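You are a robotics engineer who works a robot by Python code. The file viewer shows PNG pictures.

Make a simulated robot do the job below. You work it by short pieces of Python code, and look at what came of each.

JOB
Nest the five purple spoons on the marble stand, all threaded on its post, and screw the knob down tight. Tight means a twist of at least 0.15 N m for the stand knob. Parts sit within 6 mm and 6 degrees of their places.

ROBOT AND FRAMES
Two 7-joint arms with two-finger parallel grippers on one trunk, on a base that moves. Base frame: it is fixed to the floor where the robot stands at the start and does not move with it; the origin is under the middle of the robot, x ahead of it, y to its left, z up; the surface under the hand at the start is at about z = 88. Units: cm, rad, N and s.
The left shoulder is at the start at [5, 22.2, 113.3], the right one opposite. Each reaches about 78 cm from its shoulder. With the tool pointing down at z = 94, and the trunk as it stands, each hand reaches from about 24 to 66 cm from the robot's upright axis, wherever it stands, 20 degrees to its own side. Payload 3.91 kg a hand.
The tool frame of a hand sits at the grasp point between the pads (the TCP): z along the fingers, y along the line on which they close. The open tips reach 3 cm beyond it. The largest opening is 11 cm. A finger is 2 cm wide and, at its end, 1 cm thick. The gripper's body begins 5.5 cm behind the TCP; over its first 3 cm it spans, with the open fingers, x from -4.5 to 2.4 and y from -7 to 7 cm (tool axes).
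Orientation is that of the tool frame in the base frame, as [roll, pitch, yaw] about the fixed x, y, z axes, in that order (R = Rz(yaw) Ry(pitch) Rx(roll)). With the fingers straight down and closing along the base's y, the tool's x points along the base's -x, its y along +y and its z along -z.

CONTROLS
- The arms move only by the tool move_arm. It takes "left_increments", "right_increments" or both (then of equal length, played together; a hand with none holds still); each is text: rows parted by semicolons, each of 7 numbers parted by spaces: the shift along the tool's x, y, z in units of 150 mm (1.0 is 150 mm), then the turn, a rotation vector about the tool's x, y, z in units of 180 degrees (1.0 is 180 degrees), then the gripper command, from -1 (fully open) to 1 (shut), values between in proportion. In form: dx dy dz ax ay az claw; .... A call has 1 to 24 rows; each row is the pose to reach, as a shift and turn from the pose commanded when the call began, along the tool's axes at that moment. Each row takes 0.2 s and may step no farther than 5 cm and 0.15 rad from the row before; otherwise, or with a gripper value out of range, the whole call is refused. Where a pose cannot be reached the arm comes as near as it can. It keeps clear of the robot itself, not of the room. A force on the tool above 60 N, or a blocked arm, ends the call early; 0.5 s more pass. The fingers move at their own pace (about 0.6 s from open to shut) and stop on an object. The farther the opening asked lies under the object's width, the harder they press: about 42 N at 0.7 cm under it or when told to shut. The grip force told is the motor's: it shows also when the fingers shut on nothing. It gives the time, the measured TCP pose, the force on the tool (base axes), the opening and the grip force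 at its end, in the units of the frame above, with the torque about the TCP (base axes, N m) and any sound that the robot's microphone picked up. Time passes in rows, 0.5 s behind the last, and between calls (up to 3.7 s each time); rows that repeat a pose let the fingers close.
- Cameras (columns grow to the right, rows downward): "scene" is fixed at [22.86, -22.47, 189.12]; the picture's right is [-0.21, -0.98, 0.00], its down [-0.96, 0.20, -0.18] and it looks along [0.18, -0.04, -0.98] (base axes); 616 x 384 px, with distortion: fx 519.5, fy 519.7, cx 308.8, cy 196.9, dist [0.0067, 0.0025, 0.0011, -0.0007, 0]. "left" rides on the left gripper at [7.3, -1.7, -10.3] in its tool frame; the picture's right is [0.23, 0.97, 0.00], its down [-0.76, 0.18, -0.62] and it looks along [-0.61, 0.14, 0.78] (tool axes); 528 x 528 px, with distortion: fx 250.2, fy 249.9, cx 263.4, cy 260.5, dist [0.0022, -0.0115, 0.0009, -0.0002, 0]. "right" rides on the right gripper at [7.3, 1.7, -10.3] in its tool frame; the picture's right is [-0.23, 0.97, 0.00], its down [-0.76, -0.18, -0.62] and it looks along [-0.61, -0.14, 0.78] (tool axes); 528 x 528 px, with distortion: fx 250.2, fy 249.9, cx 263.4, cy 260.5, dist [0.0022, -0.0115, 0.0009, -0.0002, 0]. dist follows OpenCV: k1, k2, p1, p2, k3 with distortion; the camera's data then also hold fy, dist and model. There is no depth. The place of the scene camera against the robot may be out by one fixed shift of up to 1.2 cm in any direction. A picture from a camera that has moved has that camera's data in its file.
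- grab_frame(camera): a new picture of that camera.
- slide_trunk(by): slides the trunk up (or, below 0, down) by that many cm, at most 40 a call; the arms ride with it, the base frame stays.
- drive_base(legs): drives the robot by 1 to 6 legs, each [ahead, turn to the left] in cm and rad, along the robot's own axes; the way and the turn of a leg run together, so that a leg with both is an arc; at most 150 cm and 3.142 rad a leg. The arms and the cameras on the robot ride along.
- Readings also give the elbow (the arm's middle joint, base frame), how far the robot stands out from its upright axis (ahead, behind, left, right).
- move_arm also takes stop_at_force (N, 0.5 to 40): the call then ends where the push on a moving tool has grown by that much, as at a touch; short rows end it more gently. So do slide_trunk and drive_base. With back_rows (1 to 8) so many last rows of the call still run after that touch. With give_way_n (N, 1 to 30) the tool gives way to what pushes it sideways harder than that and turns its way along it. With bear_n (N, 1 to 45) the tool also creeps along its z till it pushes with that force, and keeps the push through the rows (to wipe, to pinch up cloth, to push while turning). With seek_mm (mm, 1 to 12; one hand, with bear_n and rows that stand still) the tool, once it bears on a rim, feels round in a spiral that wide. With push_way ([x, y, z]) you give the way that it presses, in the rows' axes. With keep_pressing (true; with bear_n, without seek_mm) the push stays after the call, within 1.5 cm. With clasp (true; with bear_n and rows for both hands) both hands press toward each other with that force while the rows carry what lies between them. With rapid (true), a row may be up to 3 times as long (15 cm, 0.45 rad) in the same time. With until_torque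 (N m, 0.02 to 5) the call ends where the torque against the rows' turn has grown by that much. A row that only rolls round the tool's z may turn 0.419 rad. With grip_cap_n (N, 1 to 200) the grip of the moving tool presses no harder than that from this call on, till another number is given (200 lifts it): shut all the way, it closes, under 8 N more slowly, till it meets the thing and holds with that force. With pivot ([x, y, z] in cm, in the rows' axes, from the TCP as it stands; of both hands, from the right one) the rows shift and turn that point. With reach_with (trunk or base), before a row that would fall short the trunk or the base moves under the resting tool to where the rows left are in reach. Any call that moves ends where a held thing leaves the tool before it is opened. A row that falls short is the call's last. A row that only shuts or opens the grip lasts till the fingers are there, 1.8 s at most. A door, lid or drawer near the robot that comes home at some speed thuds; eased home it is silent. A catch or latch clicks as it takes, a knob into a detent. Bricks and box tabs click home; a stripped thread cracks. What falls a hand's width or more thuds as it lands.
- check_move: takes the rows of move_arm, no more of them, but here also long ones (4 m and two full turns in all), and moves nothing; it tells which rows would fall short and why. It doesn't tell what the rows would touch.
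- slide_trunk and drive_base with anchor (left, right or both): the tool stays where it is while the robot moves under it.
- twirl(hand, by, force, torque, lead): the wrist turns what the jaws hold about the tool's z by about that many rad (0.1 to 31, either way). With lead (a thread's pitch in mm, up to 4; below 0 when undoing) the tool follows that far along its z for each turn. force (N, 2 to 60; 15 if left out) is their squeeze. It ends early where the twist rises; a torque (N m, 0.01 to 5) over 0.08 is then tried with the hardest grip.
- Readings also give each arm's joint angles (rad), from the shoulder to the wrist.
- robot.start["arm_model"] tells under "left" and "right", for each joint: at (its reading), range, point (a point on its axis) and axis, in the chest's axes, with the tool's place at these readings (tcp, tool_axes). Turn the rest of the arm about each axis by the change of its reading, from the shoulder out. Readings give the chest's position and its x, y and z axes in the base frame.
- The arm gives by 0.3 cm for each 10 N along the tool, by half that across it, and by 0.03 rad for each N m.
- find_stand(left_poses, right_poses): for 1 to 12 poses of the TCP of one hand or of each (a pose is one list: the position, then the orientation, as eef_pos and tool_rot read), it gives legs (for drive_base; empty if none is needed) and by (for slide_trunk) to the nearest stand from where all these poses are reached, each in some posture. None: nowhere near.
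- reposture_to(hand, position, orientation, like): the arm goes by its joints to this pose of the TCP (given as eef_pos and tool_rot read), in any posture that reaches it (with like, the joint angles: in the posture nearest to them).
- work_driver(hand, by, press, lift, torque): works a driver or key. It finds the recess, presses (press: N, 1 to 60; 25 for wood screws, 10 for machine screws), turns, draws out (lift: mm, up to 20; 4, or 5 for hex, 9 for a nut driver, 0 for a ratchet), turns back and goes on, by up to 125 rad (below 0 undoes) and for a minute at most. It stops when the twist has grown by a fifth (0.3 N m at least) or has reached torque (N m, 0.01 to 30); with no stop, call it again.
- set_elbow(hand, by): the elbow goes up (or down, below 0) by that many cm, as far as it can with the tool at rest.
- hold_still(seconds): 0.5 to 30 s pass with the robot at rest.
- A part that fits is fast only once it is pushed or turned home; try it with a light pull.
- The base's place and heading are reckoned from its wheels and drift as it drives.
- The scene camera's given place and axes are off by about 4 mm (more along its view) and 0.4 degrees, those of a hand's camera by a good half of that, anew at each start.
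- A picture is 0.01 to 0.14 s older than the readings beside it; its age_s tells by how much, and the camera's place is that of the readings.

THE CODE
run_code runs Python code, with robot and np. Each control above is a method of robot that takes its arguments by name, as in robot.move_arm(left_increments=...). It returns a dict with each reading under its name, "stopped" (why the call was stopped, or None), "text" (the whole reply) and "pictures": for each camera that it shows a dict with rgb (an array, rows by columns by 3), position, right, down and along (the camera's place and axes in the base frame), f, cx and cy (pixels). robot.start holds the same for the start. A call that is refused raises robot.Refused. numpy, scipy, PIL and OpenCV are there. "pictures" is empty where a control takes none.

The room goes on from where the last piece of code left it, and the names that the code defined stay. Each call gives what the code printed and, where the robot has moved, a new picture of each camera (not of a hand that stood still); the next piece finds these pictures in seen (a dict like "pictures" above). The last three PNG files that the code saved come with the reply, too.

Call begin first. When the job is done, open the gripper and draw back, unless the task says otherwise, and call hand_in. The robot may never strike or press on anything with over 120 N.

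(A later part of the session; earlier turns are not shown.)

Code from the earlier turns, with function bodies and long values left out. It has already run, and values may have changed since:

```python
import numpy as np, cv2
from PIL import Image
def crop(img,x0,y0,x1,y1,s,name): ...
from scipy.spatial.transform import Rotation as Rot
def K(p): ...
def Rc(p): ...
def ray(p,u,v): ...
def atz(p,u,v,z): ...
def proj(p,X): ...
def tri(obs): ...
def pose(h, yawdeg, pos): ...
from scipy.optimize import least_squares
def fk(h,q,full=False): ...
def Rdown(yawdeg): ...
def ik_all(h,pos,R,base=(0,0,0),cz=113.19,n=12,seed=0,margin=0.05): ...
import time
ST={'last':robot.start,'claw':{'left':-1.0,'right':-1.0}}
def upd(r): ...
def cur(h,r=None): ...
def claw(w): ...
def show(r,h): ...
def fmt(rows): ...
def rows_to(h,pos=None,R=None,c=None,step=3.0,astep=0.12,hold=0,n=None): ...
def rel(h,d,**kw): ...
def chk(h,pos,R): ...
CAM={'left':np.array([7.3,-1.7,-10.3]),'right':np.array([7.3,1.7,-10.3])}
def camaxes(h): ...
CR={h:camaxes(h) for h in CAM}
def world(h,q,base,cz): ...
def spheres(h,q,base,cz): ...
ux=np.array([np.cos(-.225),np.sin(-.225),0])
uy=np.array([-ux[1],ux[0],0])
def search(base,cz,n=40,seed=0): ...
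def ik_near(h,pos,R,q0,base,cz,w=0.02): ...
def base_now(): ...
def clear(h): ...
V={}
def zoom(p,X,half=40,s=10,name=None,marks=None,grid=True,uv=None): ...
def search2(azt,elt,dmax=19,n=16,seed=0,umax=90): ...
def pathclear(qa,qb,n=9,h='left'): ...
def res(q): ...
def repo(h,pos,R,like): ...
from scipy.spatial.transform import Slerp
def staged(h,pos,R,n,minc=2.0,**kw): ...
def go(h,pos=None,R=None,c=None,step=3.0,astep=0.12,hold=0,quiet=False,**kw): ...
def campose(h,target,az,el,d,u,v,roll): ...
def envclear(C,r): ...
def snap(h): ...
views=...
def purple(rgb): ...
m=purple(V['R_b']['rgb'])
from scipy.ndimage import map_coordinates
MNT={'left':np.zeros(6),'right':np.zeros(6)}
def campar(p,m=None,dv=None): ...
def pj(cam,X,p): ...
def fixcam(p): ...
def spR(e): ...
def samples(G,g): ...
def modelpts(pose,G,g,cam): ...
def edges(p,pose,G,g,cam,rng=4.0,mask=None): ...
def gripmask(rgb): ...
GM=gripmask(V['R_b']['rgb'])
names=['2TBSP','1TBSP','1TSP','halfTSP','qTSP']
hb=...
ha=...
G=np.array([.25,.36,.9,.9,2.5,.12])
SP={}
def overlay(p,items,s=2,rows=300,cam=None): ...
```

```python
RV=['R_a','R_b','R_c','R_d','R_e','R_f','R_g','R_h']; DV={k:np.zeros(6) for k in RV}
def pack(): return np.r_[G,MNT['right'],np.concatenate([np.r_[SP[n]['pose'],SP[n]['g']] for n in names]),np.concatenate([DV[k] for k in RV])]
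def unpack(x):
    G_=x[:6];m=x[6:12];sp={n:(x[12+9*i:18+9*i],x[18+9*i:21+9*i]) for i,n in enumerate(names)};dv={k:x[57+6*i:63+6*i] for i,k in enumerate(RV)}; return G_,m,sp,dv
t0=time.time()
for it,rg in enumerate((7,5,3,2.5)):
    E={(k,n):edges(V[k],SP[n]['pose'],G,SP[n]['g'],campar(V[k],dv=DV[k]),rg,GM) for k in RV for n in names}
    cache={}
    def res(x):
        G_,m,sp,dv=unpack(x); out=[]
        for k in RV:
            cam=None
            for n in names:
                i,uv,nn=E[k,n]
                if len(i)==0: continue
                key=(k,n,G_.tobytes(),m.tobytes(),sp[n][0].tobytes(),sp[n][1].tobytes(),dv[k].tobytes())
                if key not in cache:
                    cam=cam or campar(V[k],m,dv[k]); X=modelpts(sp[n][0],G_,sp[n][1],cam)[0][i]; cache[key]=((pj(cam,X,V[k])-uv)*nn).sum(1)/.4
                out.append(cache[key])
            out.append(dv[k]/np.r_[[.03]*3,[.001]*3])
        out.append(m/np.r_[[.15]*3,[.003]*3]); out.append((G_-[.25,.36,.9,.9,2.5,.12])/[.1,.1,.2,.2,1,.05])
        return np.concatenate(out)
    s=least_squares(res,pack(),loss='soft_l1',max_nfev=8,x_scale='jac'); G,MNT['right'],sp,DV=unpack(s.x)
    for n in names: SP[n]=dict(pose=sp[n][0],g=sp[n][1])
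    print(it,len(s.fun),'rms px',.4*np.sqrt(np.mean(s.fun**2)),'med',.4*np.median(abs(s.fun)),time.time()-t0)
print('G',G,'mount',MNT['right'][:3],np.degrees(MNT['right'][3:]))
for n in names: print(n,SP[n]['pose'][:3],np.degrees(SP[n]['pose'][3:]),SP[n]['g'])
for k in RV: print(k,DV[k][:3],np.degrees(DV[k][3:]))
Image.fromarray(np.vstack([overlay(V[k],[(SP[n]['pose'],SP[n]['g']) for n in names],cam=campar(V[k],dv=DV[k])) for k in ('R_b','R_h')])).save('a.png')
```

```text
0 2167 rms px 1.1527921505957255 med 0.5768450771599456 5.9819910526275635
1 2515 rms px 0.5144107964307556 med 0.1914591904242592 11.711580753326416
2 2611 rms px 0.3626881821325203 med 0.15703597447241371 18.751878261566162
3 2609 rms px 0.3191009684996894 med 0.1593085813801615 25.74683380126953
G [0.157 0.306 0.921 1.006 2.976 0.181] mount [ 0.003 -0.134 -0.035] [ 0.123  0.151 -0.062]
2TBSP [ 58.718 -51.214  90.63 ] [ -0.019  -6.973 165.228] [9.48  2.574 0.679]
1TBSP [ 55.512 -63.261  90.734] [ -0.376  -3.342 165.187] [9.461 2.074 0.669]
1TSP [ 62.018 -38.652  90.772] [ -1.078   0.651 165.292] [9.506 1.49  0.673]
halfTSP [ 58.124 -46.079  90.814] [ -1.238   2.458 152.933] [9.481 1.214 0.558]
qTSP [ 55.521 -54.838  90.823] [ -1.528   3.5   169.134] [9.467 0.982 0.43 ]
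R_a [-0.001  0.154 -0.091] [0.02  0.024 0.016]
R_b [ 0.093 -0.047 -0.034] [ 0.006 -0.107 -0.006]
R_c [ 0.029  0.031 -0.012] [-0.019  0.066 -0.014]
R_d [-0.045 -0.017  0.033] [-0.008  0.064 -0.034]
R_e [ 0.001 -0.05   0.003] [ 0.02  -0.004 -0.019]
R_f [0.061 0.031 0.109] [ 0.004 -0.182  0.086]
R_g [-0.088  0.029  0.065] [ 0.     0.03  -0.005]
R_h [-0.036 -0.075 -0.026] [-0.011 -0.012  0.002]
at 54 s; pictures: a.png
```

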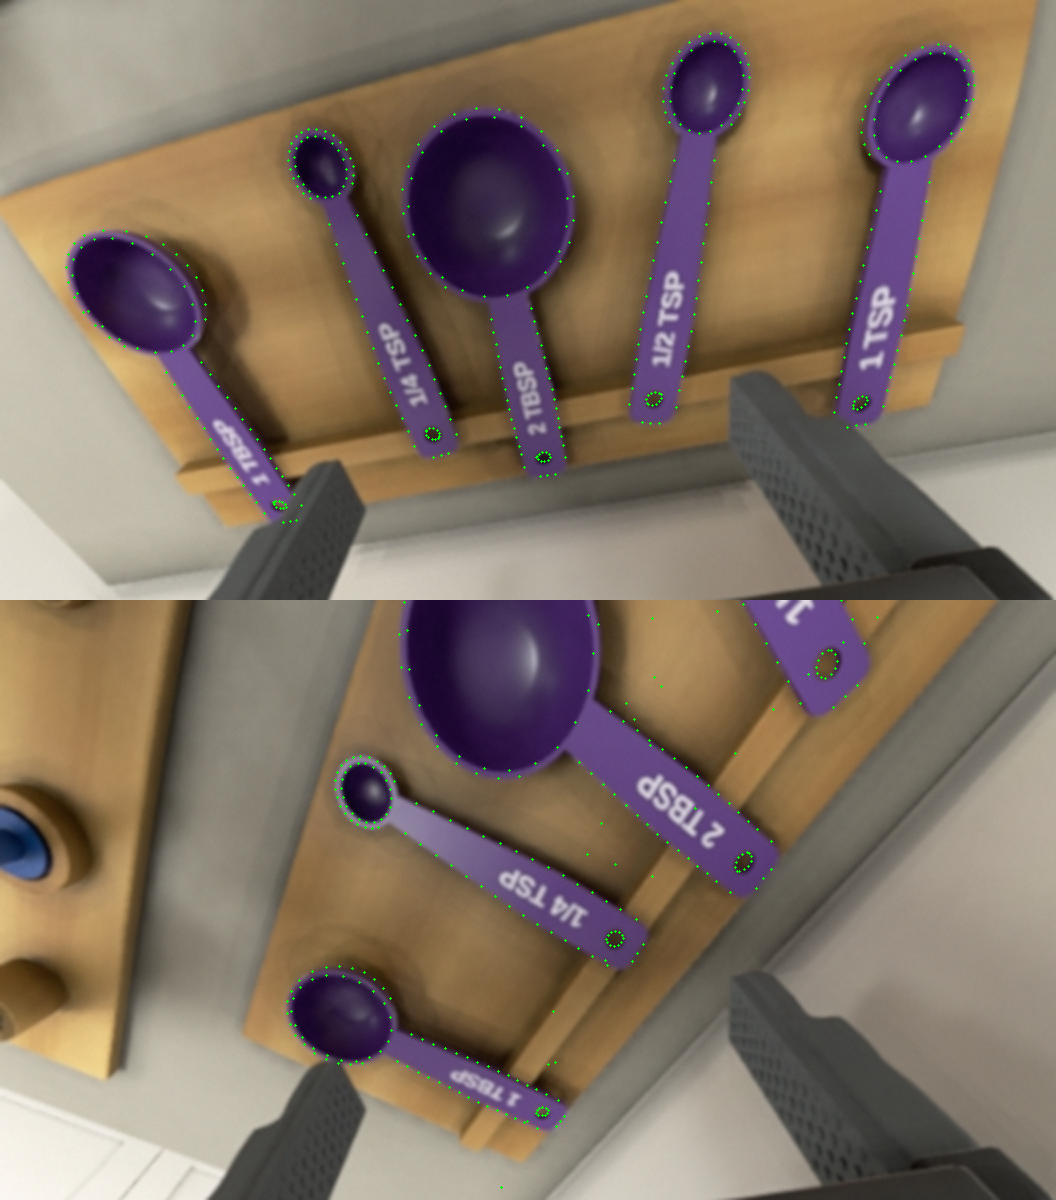

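```python
def cams(k): 
    p=V[k]; c,R=campar(p,dv=DV.get(k)); q=dict(p); q['position']=c;q['right'],q['down'],q['along']=R.T; return q
print('rail L end near',tri([(cams('R_b'),480,163),(cams('R_f'),359,203)]))
zr=90.6
a=atz(cams('R_b'),478,162.5,zr);b=atz(cams('R_b'),89,236,zr); print('rail near edge',a,b)
for n in names:
    H=SP[n]['pose'][:3];d=spR(SP[n]['pose'][3:])[:,0]; s_=np.linalg.solve(np.c_[d[:2],-(b-a)[:2]],(a-H)[:2]); print(n,'rail near edge at x=',s_[0].round(2))
print('table far edge',atz(cams('R_b'),56,292,88),atz(cams('R_b'),527,216,88))
r=go('right',[52,-52,112],Rdown(170),c=claw(4.0),quiet=True)
ok=staged('right',[50,-22,112],Rdown(225),2) and staged('right',[43,-8.5,105],Rdown(245),2)
show(ST['last'],'right')
```

```text
rail L end near (array([ 60.719, -34.753,  90.264]), [0.02, 0.02])
rail near edge [ 60.368 -35.109  90.6  ] [ 52.185 -66.03   90.6  ]
2TBSP rail near edge at x= 2.54
1TBSP rail near edge at x= 2.51
1TSP rail near edge at x= 2.5
halfTSP rail near edge at x= 0.65
qTSP rail near edge at x= 0.36
table far edge [ 56.608 -78.957  88.   ] [ 69.959 -28.855  88.   ]
1 [50.93, -36.91, 112.17] elb [32.59, -58.29, 138.08] {'wall': 48.8, 'back': 10.2, 'sheet': 14.5, 'tab': 19.1, 'bot': 7.3, 'hd': 55.0}
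   >> ['right hand out of reach, approached as far as the arm can: row 5 (row 5: joint 1, 2 at its end (1 is at the shoulder); short by 0.6 cm and 0.017 rad)']
2 [50.04, -22.83, 112.06] elb [40.49, -49.9, 130.76] {'wall': 36.0, 'back': 13.3, 'sheet': 10.2, 'tab': 19.1, 'bot': 8.8, 'hd': 42.1}
   >> ['right hand out of reach, approached as far as the arm can: row 1 (row 1: joint 1, 2 at its end (1 is at the shoulder); short by 2.9 cm and 0.052 rad)']
1 [50.06, -22.55, 111.98] elb [40.27, -49.85, 130.63] {'wall': 35.9, 'back': 13.4, 'sheet': 10.3, 'tab': 19.0, 'bot': 8.8, 'hd': 41.9}
   >> ['right hand out of reach, approached as far as the arm can: row 1 (row 1: joint 1, 2 at its end (1 is at the shoulder); short by 2.7 cm and 0.052 rad)']
2 [49.89, -22.6, 111.82] elb [40.47, -49.96, 130.88] {'wall': 35.8, 'back': 13.5, 'sheet': 10.3, 'tab': 18.9, 'bot': 8.7, 'hd': 41.7}
right pos [49.89, -22.6, 111.82] rot [-3.14, 0.003, -2.369] F [-0.2, 0.5, -0.2] T [-0.03, 0.0, 0.0] w 4.03 gf 0.0 
   q [-1.164, 2.564, 1.33, 1.606, 1.906, -1.548, 0.534] elb [40.47, -49.96, 130.88] chest z 120.98 stopped None
at 61 s; pictures: scene, right
```

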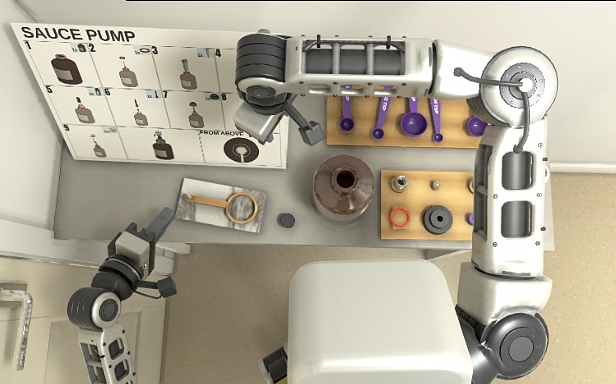

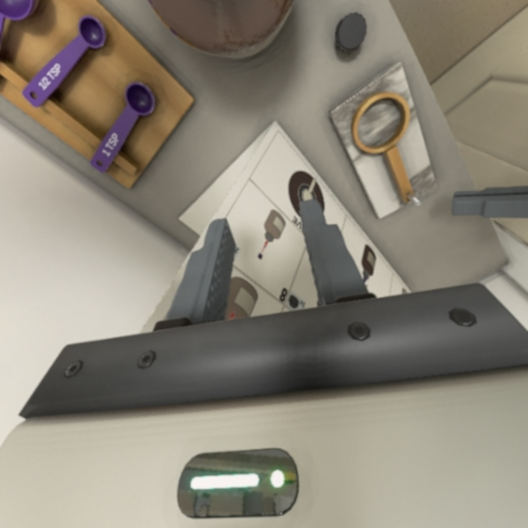

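```python
V['R_i']=snap('right')
r=go('right',[48,-55,114],Rdown(175))
base,cz=base_now(); qA=np.array(r['right_joint angles'])
qB,e=ik_near('right',np.array([48,-50,114.]),Rdown(180),np.array([1.9,1.1,-1.6,1.8,1.8,-1.7,1.0]),base,cz); print(qB,e)
for a in np.linspace(0,1,9):
    q=qA*(1-a)+qB*a; C,rr=spheres('right',q,base,cz); print('%.2f'%a,world('right',q,base,cz)[0].round(0),'elb',C[4].round(0),{k:round(float(v),1) for k,v in envclear(C[2:],rr[2:]).items()})
```

```text
right pos [48.06, -54.69, 113.91] rot [3.135, 0.003, 3.061] F [-0.4, 0.0, -0.4] T [0.01, 0.01, 0.0] w 4.03 gf 0.1 
   q [-0.559, 1.663, 0.902, 1.841, 1.749, -1.873, 0.764] elb [25.54, -70.61, 123.86] chest z 120.74 stopped None
[ 1.955  1.396 -1.582  1.884  1.754 -1.898  0.841] 7.268242226418935e-06
0.00 [ 48. -55. 114.] elb [ 25. -70. 124.] {'wall': 66.7, 'back': 10.2, 'sheet': 27.7, 'tab': 20.7, 'bot': 18.2, 'hd': 71.8}
0.12 [ 47. -56. 113.] elb [ 25. -71. 123.] {'wall': 68.0, 'back': 10.4, 'sheet': 28.8, 'tab': 20.4, 'bot': 18.7, 'hd': 72.7}
0.25 [ 47. -56. 113.] elb [ 24. -71. 122.] {'wall': 68.5, 'back': 10.4, 'sheet': 29.1, 'tab': 19.7, 'bot': 18.5, 'hd': 73.0}
0.38 [ 47. -55. 112.] elb [ 24. -71. 121.] {'wall': 68.2, 'back': 10.3, 'sheet': 28.8, 'tab': 19.1, 'bot': 17.8, 'hd': 72.6}
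0.50 [ 47. -54. 112.] elb [ 25. -71. 120.] {'wall': 67.3, 'back': 10.2, 'sheet': 27.8, 'tab': 18.7, 'bot': 16.6, 'hd': 71.6}
0.62 [ 47. -53. 112.] elb [ 26. -70. 120.] {'wall': 65.9, 'back': 10.2, 'sheet': 26.6, 'tab': 18.6, 'bot': 15.4, 'hd': 70.3}
0.75 [ 48. -51. 112.] elb [ 27. -70. 121.] {'wall': 64.3, 'back': 10.3, 'sheet': 25.4, 'tab': 19.0, 'bot': 14.5, 'hd': 69.0}
0.88 [ 48. -50. 113.] elb [ 28. -69. 122.] {'wall': 63.0, 'back': 10.7, 'sheet': 24.6, 'tab': 19.8, 'bot': 14.1, 'hd': 67.9}
1.00 [ 48. -50. 114.] elb [ 28. -69. 123.] {'wall': 62.1, 'back': 10.9, 'sheet': 24.4, 'tab': 21.0, 'bot': 14.5, 'hd': 67.3}
at 63 s; pictures: scene, right
```

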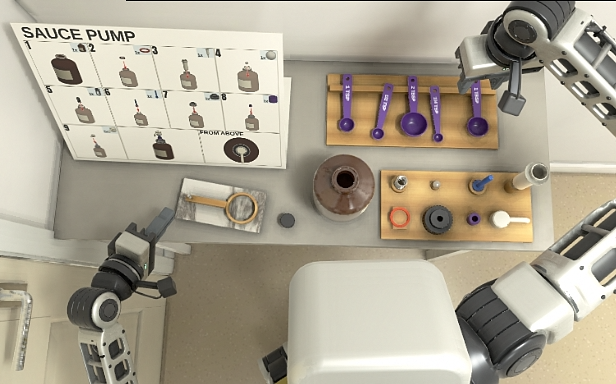

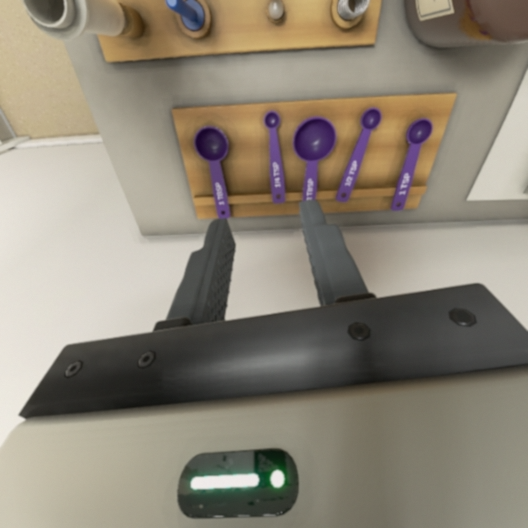

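```python
r=repo('right',[48,-50,114],Rdown(180),qB)
if r['right_joint angles'][0]>0.8:
    ok=staged('right',[50,-22,112],Rdown(225),2) and staged('right',[43,-8.5,106],Rdown(245),2)
show(ST['last'],'right')
```

```text
right pos [48.05, -50.06, 114.04] rot [-3.141, -0.001, 3.137] F [-0.4, -0.3, 0.2] T [-0.01, -0.02, -0.03] w 4.03 gf 0.0 
   q [-1.178, 1.745, 1.546, 1.887, 1.756, -1.895, 0.848] elb [28.34, -69.21, 123.5] chest z 120.78 stopped None
{'wall': 62.1, 'back': 11.1, 'sheet': 24.4, 'tab': 20.9, 'bot': 14.5, 'hd': 67.2}
right pos [48.05, -50.06, 114.04] rot [-3.141, -0.001, 3.137] F [-0.4, -0.3, 0.2] T [-0.01, -0.02, -0.03] w 4.03 gf 0.0 
   q [-1.178, 1.745, 1.546, 1.887, 1.756, -1.895, 0.848] elb [28.34, -69.21, 123.5] chest z 120.78 stopped None
at 68 s; pictures: scene, right
```

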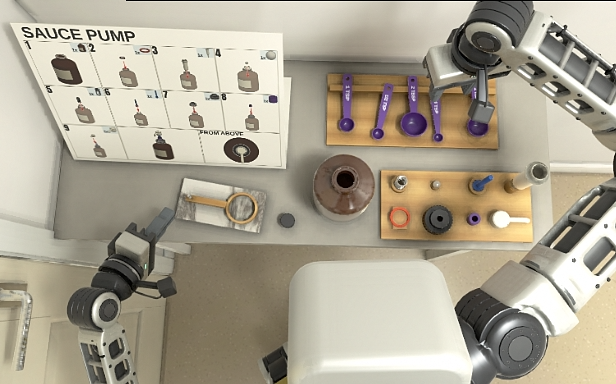

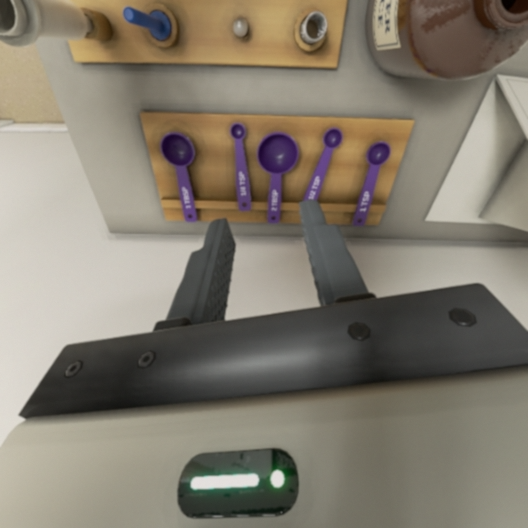

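```python
r=go('right',[47,-57.5,106],Rdown(175))
dz=r['right_elbow'][2]-r['chest position'][2]
r=upd(robot.set_elbow(hand='right',by=-(dz+5))); show(r,'right'); print(clear('right'))
```

```text
right pos [46.88, -57.51, 106.26] rot [-3.14, 0.004, 3.059] F [0.6, -0.3, 0.0] T [-0.02, 0.03, 0.01] w 4.03 gf 0.0 
   q [-1.014, 1.489, 1.197, 1.925, 1.59, -1.754, 0.688] elb [22.46, -71.82, 120.11] chest z 120.78 stopped None
right pos [46.88, -57.65, 106.09] rot [3.141, 0.004, 3.057] F [0.3, -0.2, -0.2] T [-0.01, 0.02, 0.03] w 4.03 gf 0.0 
   q [-0.15, 1.367, 0.454, 1.925, 1.473, -1.915, 0.681] elb [23.35, -71.19, 115.66] chest z 121.05 stopped None
{'wall': 69.7, 'back': 10.7, 'sheet': 28.6, 'tab': 13.3, 'bot': 16.5, 'hd': 72.5}
at 74 s; pictures: scene, right
```

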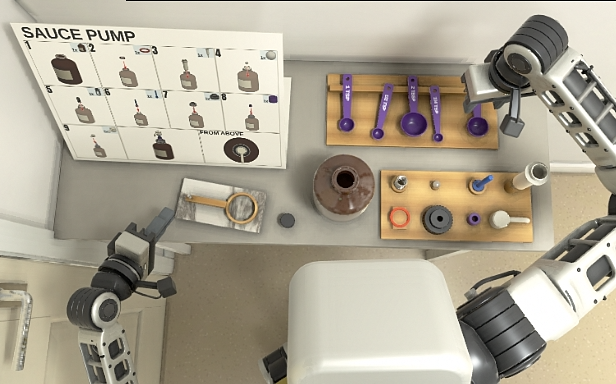

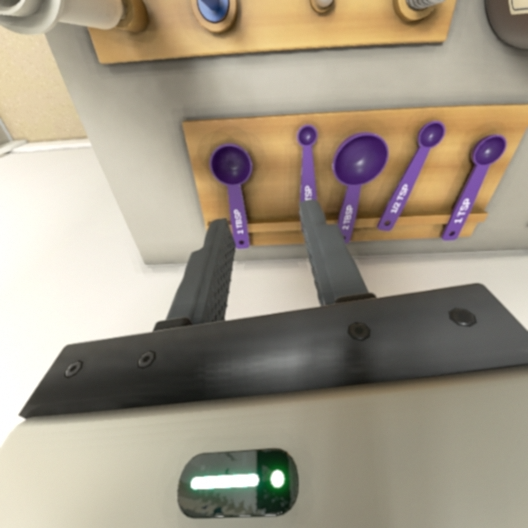

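```python
def staged(h,pos,R,n,minc=2.0,**kw):
    p0,R0_=cur(h); sl=Slerp([0,1],Rot.from_matrix([R0_,R]))
    for k in range(1,n+1):
        r=go(h,p0+(np.array(pos)-p0)*k/n,sl(k/n).as_matrix(),quiet=True,**kw); c=clear(h); kk=min(c,key=c.get)
        print(k,r[h+'_eef_pos'],'elb',r[h+'_elbow'],'q',np.round(r[h+'_joint angles'],2),kk,c[kk],'cz',r['chest position'][2])
        if r['stopped'] or c[kk]<minc or 'out of reach' in r['text']: print('HALT'); return False
    return True
ok=staged('right',[54,-48,107],Rdown(175),2) and staged('right',[52,-36,111],Rdown(195),2) and staged('right',[50,-22,111],Rdown(225),2) and staged('right',[43,-8.5,106],Rdown(245),2)
```

```text
1 [50.34, -52.77, 106.32] elb [26.77, -68.7, 129.05] q [-0.36  1.88  0.29  1.83  1.83 -1.42  0.75] back 8.3 cz 121.02
2 [54.24, -47.93, 107.03] elb [31.12, -63.92, 133.03] q [-0.62  2.12  0.44  1.7   2.   -1.29  0.76] back 5.7 cz 121.02
1 [52.91, -41.96, 108.98] elb [32.54, -60.94, 135.36] q [-0.65  2.24  0.54  1.75  2.06 -1.28  0.73] back 7.8 cz 121.02
2 [51.94, -36.15, 110.96] elb [34.13, -57.54, 137.06] q [-0.7   2.38  0.65  1.74  2.13 -1.29  0.67] bot 7.1 cz 121.02
1 [50.94, -29.02, 111.13] elb [36.75, -53.06, 136.87] q [-0.83  2.52  0.83  1.69  2.14 -1.3   0.56] bot 6.4 cz 120.89
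   >> ['right hand out of reach, approached as far as the arm can: row 3 (row 3: joint 1, 2 at its end (1 is at the shoulder); short by 0.8 cm and 0.035 rad)']
2 [50.25, -22.78, 110.99] elb [40.31, -50.25, 131.1] q [-1.15  2.56  1.28  1.61  1.92 -1.51  0.54] bot 8.3 cz 120.94
HALT
at 80 s; pictures: scene, right
```

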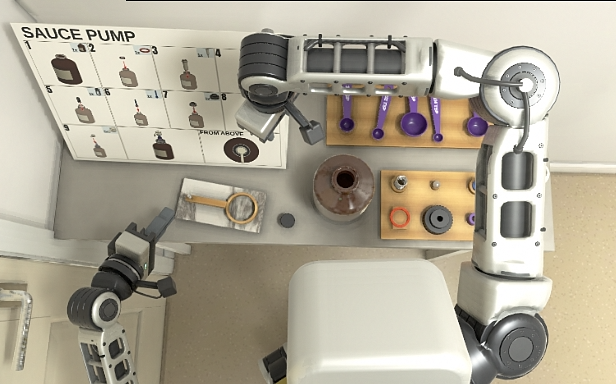

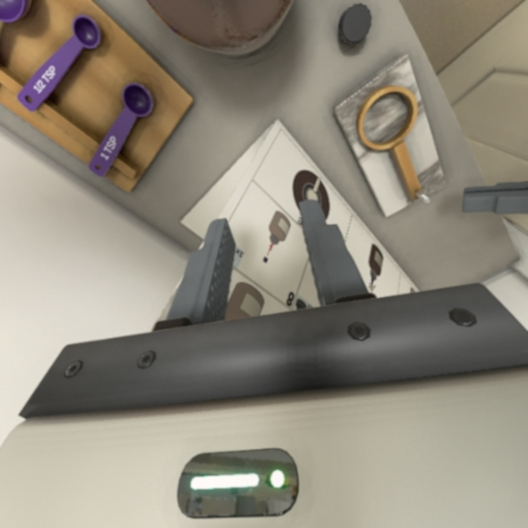

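```python
r=go('right',[48,-50,112],Rdown(185),quiet=True)
r=go('right',[48,-55,108],Rdown(175))
base,cz=base_now(); qA=np.array(r['right_joint angles'])
qB,e=ik_near('right',np.array([52,-46,108.]),Rdown(175),np.array([1.4,1.1,-1.2,1.8,1.6,-1.8,1.0]),base,cz); print(qB,e)
for a in np.linspace(0,1,7):
    q=qA*(1-a)+qB*a; C,rr=spheres('right',q,base,cz); print('%.2f'%a,world('right',q,base,cz)[0].round(0),'elb',C[4].round(0),{k:round(float(v),1) for k,v in envclear(C[2:],rr[2:]).items()})
if pathclear(qA,qB,h='right').min()>4: r=repo('right',[52,-46,108],Rdown(175),qB)
```

```text
right pos [48.19, -55.07, 108.05] rot [-3.136, 0.004, 3.06] F [-0.8, 0.0, -0.3] T [0.0, -0.02, 0.03] w 4.03 gf 0.0 
   q [-0.6, 1.597, 0.792, 1.895, 1.648, -1.747, 0.754] elb [24.88, -71.08, 121.96] chest z 120.9 stopped None
[ 1.417  1.239 -1.182  1.8    1.577 -1.82   0.962] 2.5145922569668914e-06
0.00 [ 48. -55. 108.] elb [ 25. -71. 122.] {'wall': 67.0, 'back': 9.9, 'sheet': 26.3, 'tab': 15.1, 'bot': 16.1, 'hd': 71.0}
0.17 [ 48. -56. 107.] elb [ 24. -71. 120.] {'wall': 68.2, 'back': 9.6, 'sheet': 27.1, 'tab': 14.1, 'bot': 16.5, 'hd': 72.0}
0.33 [ 48. -55. 106.] elb [ 24. -71. 119.] {'wall': 67.8, 'back': 9.1, 'sheet': 26.4, 'tab': 13.0, 'bot': 15.8, 'hd': 71.6}
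0.50 [ 49. -53. 105.] elb [ 26. -70. 117.] {'wall': 65.9, 'back': 8.5, 'sheet': 24.4, 'tab': 12.2, 'bot': 14.5, 'hd': 70.0}
0.67 [ 50. -50. 105.] elb [ 28. -69. 117.] {'wall': 63.1, 'back': 8.0, 'sheet': 21.7, 'tab': 12.2, 'bot': 13.0, 'hd': 67.7}
0.83 [ 51. -48. 106.] elb [ 30. -68. 118.] {'wall': 60.0, 'back': 7.9, 'sheet': 18.9, 'tab': 13.1, 'bot': 11.4, 'hd': 65.2}
1.00 [ 52. -46. 108.] elb [ 33. -66. 120.] {'wall': 57.4, 'back': 8.2, 'sheet': 17.0, 'tab': 15.0, 'bot': 11.1, 'hd': 63.4}
right pos [52.01, -46.0, 108.05] rot [3.14, 0.0, 3.052] F [0.1, 0.6, -0.7] T [-0.04, 0.03, -0.01] w 4.03 gf 0.1 
   q [1.337, 1.23, -1.082, 1.805, 1.555, -1.847, 0.967] elb [32.65, -66.17, 119.1] chest z 120.86 stopped None
{'wall': 57.4, 'back': 8.3, 'sheet': 17.0, 'tab': 15.0, 'bot': 11.0, 'hd': 63.4}
at 87 s; pictures: scene, right
```

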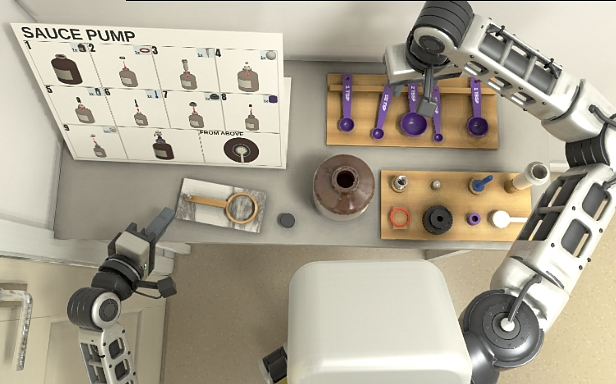

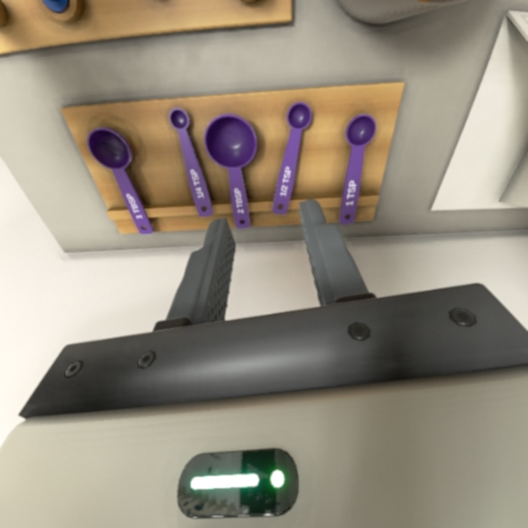

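```python
ok=staged('right',[52,-36,111],Rdown(195),2) and staged('right',[50,-22,111],Rdown(225),2) and staged('right',[43,-8.5,106],Rdown(245),2)
```

```text
1 [52.0, -41.02, 109.48] elb [35.77, -63.17, 119.4] q [ 1.43  1.09 -1.13  1.79  1.57 -1.89  0.92] bot 8.3 cz 120.73
2 [51.99, -35.92, 111.18] elb [38.06, -59.66, 121.44] q [ 1.56  0.95 -1.25  1.74  1.62 -1.88  0.85] bot 7.3 cz 120.98
1 [50.95, -29.04, 110.89] elb [40.27, -55.0, 122.69] q [ 1.65  0.77 -1.36  1.69  1.66 -1.83  0.74] bot 6.4 cz 120.48
2 [50.02, -22.03, 111.06] elb [42.14, -48.75, 122.92] q [ 1.64  0.56 -1.36  1.58  1.64 -1.82  0.57] bot 8.9 cz 120.48
1 [46.53, -15.28, 108.51] elb [42.51, -43.64, 122.19] q [ 1.62  0.38 -1.4   1.56  1.62 -1.76  0.55] bot 11.3 cz 120.33
2 [42.87, -8.58, 105.91] elb [41.93, -37.28, 120.79] q [ 1.58  0.17 -1.43  1.46  1.56 -1.71  0.48] bot 10.8 cz 120.33
at 93 s; pictures: scene, right
```

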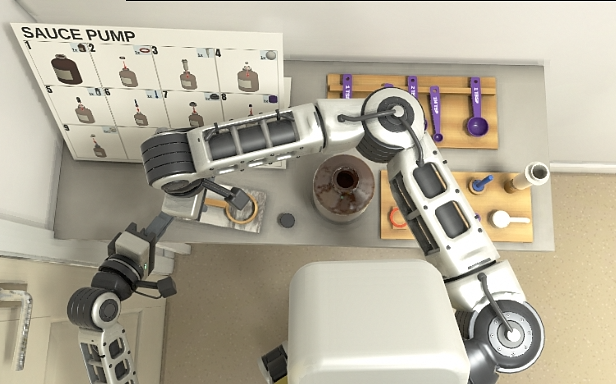

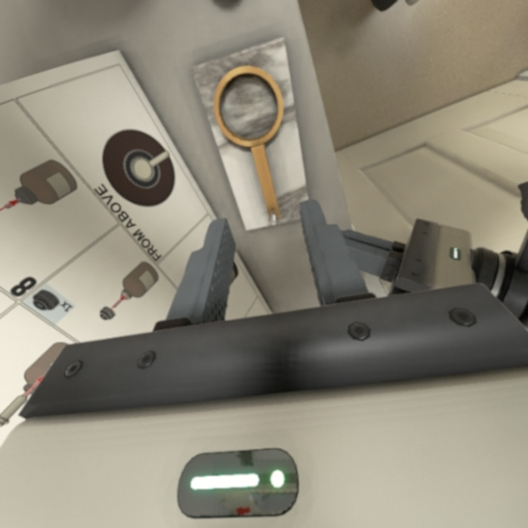

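```python
V['R_j']=snap('right')
def toolcam(h,p):
    q=dict(p); R=CR[h]@Rot.from_rotvec(MNT[h][3:]).as_matrix(); q['position']=CAM[h]+MNT[h][:3]; q['right'],q['down'],q['along']=R.T; return q
TL=toolcam('left',V['L_d']); TR=toolcam('right',V['R_j'])
def atk(p,u,v,k,val):
    o,d=ray(p,u,v); return o+d*(val-o[k])/d[k]
for uv in [(57,267),(452,326),(0,340),(500,390)]: print(uv,atk(TL,*uv,0,2.4))
def boxpts(T,R,lo,hi,n=9):
    g=np.stack(np.meshgrid(*[np.linspace(a,b,n) for a,b in zip(lo,hi)]),-1).reshape(-1,3); return g@R.T+T
def handpts(h,T,R,w=2):
    return np.vstack([boxpts(T,R,[-4.5,-6,-13],[2.6,6,-5.5],12),boxpts(T,R,[-1.2,-w/2-1.8,-5.5],[1.2,w/2+1.8,3],7),boxpts(T,R,[-5,-5,-24],[5,5,-13],8),boxpts(T,R,CAM[h]-[1.5,2,3],CAM[h]+[2.5,2,.5],4)])
from scipy.spatial import cKDTree
def handgap(TR_,RR_,TL_=None,RL_=None,w=2):
    if TL_ is None: TL_,RL_=cur('left')
    A=handpts('right',TR_,RR_,w);B=handpts('left',TL_,RL_,0.4); d,i=cKDTree(B).query(A); k=d.argmin(); return round(d[k],1),A[k].round(1),B[i[k]].round(1)
YS=245.3; axv=np.array([np.cos(np.radians(YS-180)),np.sin(np.radians(YS-180)),0]); latv=np.array([-axv[1],axv[0],0]); post=np.array([45.13,-4.24,94.3])
for gx in (3.8,2.2):
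  for z in (104,98,94.3): print(gx,z,handgap(np.r_[(post-gx*axv)[:2],z],Rdown(YS)))
for az,el,d,u,v,ro in [(162,28,17.5,235,160,0),(162,25,18,230,140,0),(162,25,18,215,140,-15),(165,22,18,225,140,-15),(165,22,18.5,235,140,-25)]:
    T,R=campose('left',post-[0,0,.8],az,el,d,u,v,ro); q,e=ik_near('left',T,R,np.array(ST['last']['left_joint angles']),base,cz); C,rr=spheres('left',q,base,cz)
    print((az,el,d,u,v,ro),'tip',(T+3*R[:,2]).round(1),[handgap(np.r_[(post-gx*axv)[:2],95],Rdown(YS),T,R)[0] for gx in (3.8,2.2)],'minz',handpts('left',T,R,.4)[:,2].min().round(1),{k:round(float(v),1) for k,v in envclear(C[2:],rr[2:]).items()})
```

```text
(57, 267) [ 2.4   -5.665 -5.678]
(452, 326) [ 2.4    5.459 -5.519]
(0, 340) [ 2.4   -5.46  -7.685]
(500, 390) [ 2.4    5.579 -7.467]
3.8 104 (np.float64(6.6), array([ 41.5,  -5.4, 102.4]), array([ 38.2,   0.3, 103. ]))
3.8 98 (np.float64(2.3), array([ 40. ,  -1.1, 103.5]), array([ 38.2,   0.3, 103. ]))
3.8 94.3 (np.float64(2.2), array([ 40. ,  -1.1, 103.2]), array([ 38.2,   0.3, 103. ]))
2.2 104 (np.float64(5.9), array([ 42.2,  -4. , 102.4]), array([ 38.2,   0.3, 103. ]))
2.2 98 (np.float64(1.9), array([ 40.6,   0.4, 103.5]), array([ 39.1,   1.3, 103.1]))
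2.2 94.3 (np.float64(1.9), array([ 40.6,   0.4, 103.2]), array([ 39.1,   1.3, 103.1]))
(162, 28, 17.5, 235, 160, 0) tip [43.2 -0.1 93.4] [np.float64(2.1), np.float64(1.7)] minz 91.7 {'wall': 8.8, 'back': 31.8, 'sheet': 99.0, 'tab': 2.9, 'bot': 25.6, 'hd': 2.9}
(162, 25, 18, 230, 140, 0) tip [42.8  1.1 93.4] [np.float64(3.2), np.float64(2.9)] minz 91.6 {'wall': 9.1, 'back': 32.5, 'sheet': 99.0, 'tab': 2.9, 'bot': 26.7, 'hd': 2.9}
(162, 25, 18, 215, 140, -15) tip [41.7  0.6 91.8] [np.float64(3.9), np.float64(3.3)] minz 89.9 {'wall': 9.1, 'back': 33.4, 'sheet': 99.0, 'tab': 1.3, 'bot': 26.2, 'hd': 2.9}
(165, 22, 18, 225, 140, -15) tip [41.8  0.5 92. ] [np.float64(4.2), np.float64(3.3)] minz 89.6 {'wall': 10.3, 'back': 33.3, 'sheet': 99.0, 'tab': 1.4, 'bot': 26.1, 'hd': 3.8}
(165, 22, 18.5, 235, 140, -25) tip [41.3  0.2 92. ] [np.float64(4.7), np.float64(3.4)] minz 88.5 {'wall': 10.7, 'back': 33.8, 'sheet': 99.0, 'tab': 1.4, 'bot': 25.8, 'hd': 4.2}
at 93 s; pictures: none, as the robot has not moved
```

```python
OBS_T,OBS_R=campose('left',post-[0,0,.8],163,25,18,232,140,0)
r=go('left',OBS_T,OBS_R,step=1); print(clear('left'))
V['L_e']=snap('left')
hov=np.r_[(post-3.8*axv)[:2],98.0]
for n,p,y in [('R_k',hov+[0,0,3],YS-35),('R_l',hov+[0,0,3],YS+30),('R_m',hov,YS)]:
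    print(n,handgap(p,Rdown(y),w=4)[0])
    if handgap(p,Rdown(y),w=4)[0]<2.5: continue
    r=go('right',p,Rdown(y),hold=1); V[n]=snap('right'); print(clear('right'))
V['L_f']=snap('left')
_=zoom(V['R_m'],post-[0,0,1.3],30,14,'a.png')
Image.fromarray(V['L_f']['rgb']).save('b.png')
```

```text
left pos [40.55, 2.34, 95.01] rot [-2.106, 0.08, -2.171] F [-0.3, -0.3, 0.6] T [0.04, 0.04, -0.02] w 0.38 gf 0.1 
   q [0.119, 0.45, -0.195, 2.037, 0.981, -1.08, 0.99] elb [-0.04, 12.33, 93.74] chest z 120.33 stopped None
{'wall': 9.5, 'back': 32.7, 'sheet': 99.0, 'tab': 3.0, 'bot': 26.7, 'hd': 3.2}
R_k 4.3
right pos [43.59, -7.56, 101.15] rot [-3.138, 0.002, -2.619] F [0.1, 0.4, 0.3] T [0.01, 0.02, 0.01] w 4.03 gf 0.1 
   q [1.506, 0.14, -1.494, 1.401, 1.494, -1.63, 1.058] elb [42.12, -36.3, 118.21] chest z 120.35 stopped None
{'wall': 22.1, 'back': 19.3, 'sheet': 19.4, 'tab': 8.0, 'bot': 8.6, 'hd': 22.8}
R_l 5.7
right pos [43.61, -7.77, 100.87] rot [3.141, 0.001, -1.475] F [-0.7, 0.2, 0.6] T [0.02, 0.05, 0.0] w 4.03 gf 0.1 
   q [1.503, 0.152, -1.497, 1.417, 1.494, -1.621, -0.082] elb [42.05, -36.48, 118.46] chest z 120.33 stopped None
{'wall': 23.5, 'back': 19.2, 'sheet': 18.0, 'tab': 7.8, 'bot': 8.5, 'hd': 24.9}
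R_m 3.2
right pos [43.53, -7.6, 97.93] rot [-3.14, 0.0, -2.002] F [0.1, 1.0, -0.5] T [0.0, -0.01, -0.02] w 4.03 gf 0.0 
   q [1.457, 0.143, -1.525, 1.401, 1.454, -1.581, 0.44] elb [42.07, -36.24, 117.08] chest z 120.23 stopped None
{'wall': 23.8, 'back': 19.4, 'sheet': 9.8, 'tab': 5.0, 'bot': 6.9, 'hd': 22.9}
zoom a.png x0,y0,s 243 222 14
at 99 s; pictures: scene, right, left, a.png, b.png
```

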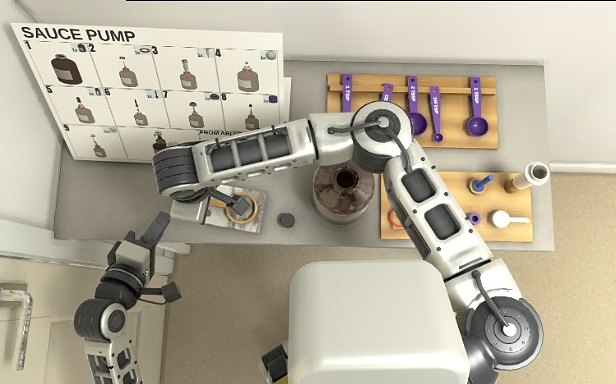

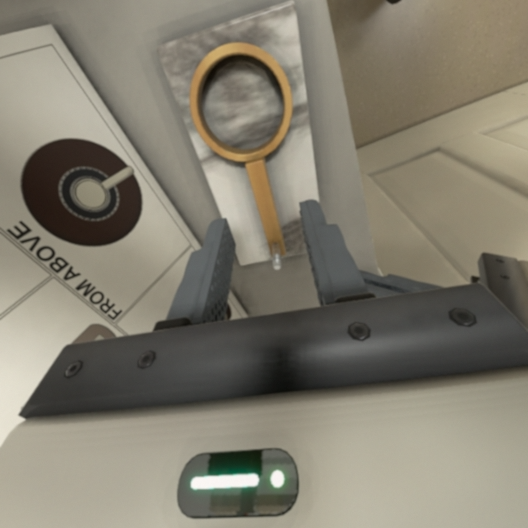

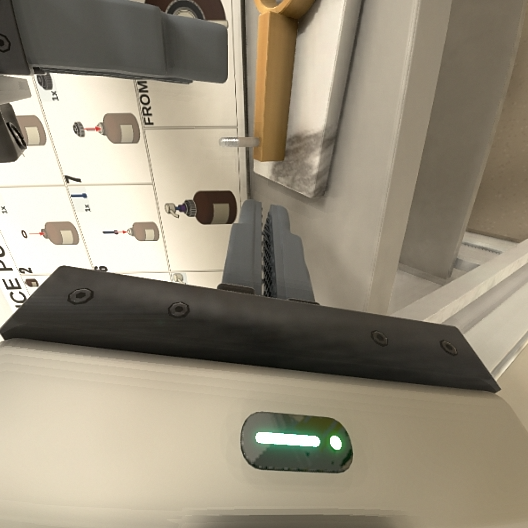

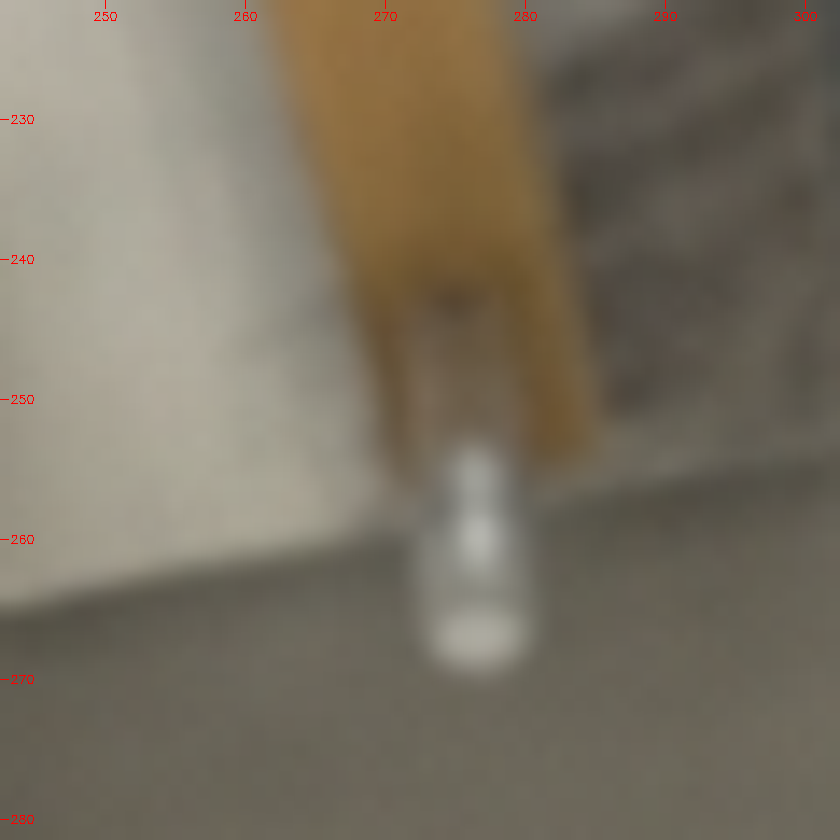

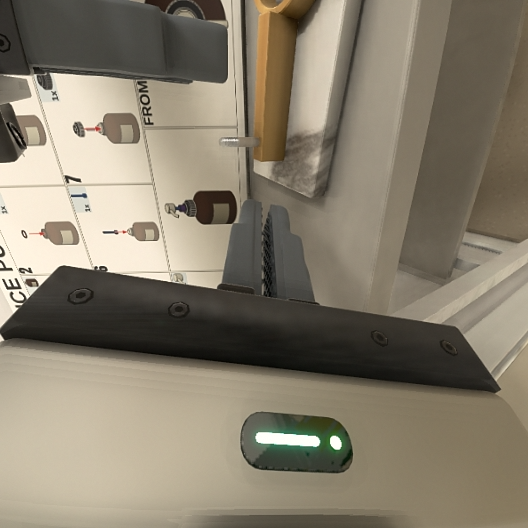

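```python
r=rel('right',[0,0,-2.5],step=1,hold=1); V['R_n']=snap('right'); V['L_g']=snap('left'); print(clear('right'))
ims=[zoom(fixcam(V[k]),post-[0,0,1.3],22,10) for k in ('R_j','R_k','R_l','R_m','R_n','L_g')]
Image.fromarray(np.vstack([np.hstack(ims[:3]),np.hstack(ims[3:])])).save('a.png')
crop(V['L_g']['rgb'],130,0,340,210,5,'b.png')
```

```text
right pos [43.49, -7.66, 95.51] rot [-3.139, -0.001, -2.0] F [-0.4, 0.2, 0.4] T [-0.02, 0.04, -0.01] w 4.03 gf 0.0 
   q [1.414, 0.14, -1.55, 1.389, 1.417, -1.543, 0.431] elb [41.61, -36.65, 115.83] chest z 120.23 stopped None
{'wall': 23.8, 'back': 19.6, 'sheet': 18.1, 'tab': 2.5, 'bot': 5.6, 'hd': 22.6}
zoom None x0,y0,s 250 191 10
zoom None x0,y0,s 275 194 10
zoom None x0,y0,s 229 207 10
zoom None x0,y0,s 252 230 10
zoom None x0,y0,s 253 251 10
zoom None x0,y0,s 215 120 10
at 100 s; pictures: scene, right, a.png, b.png
```

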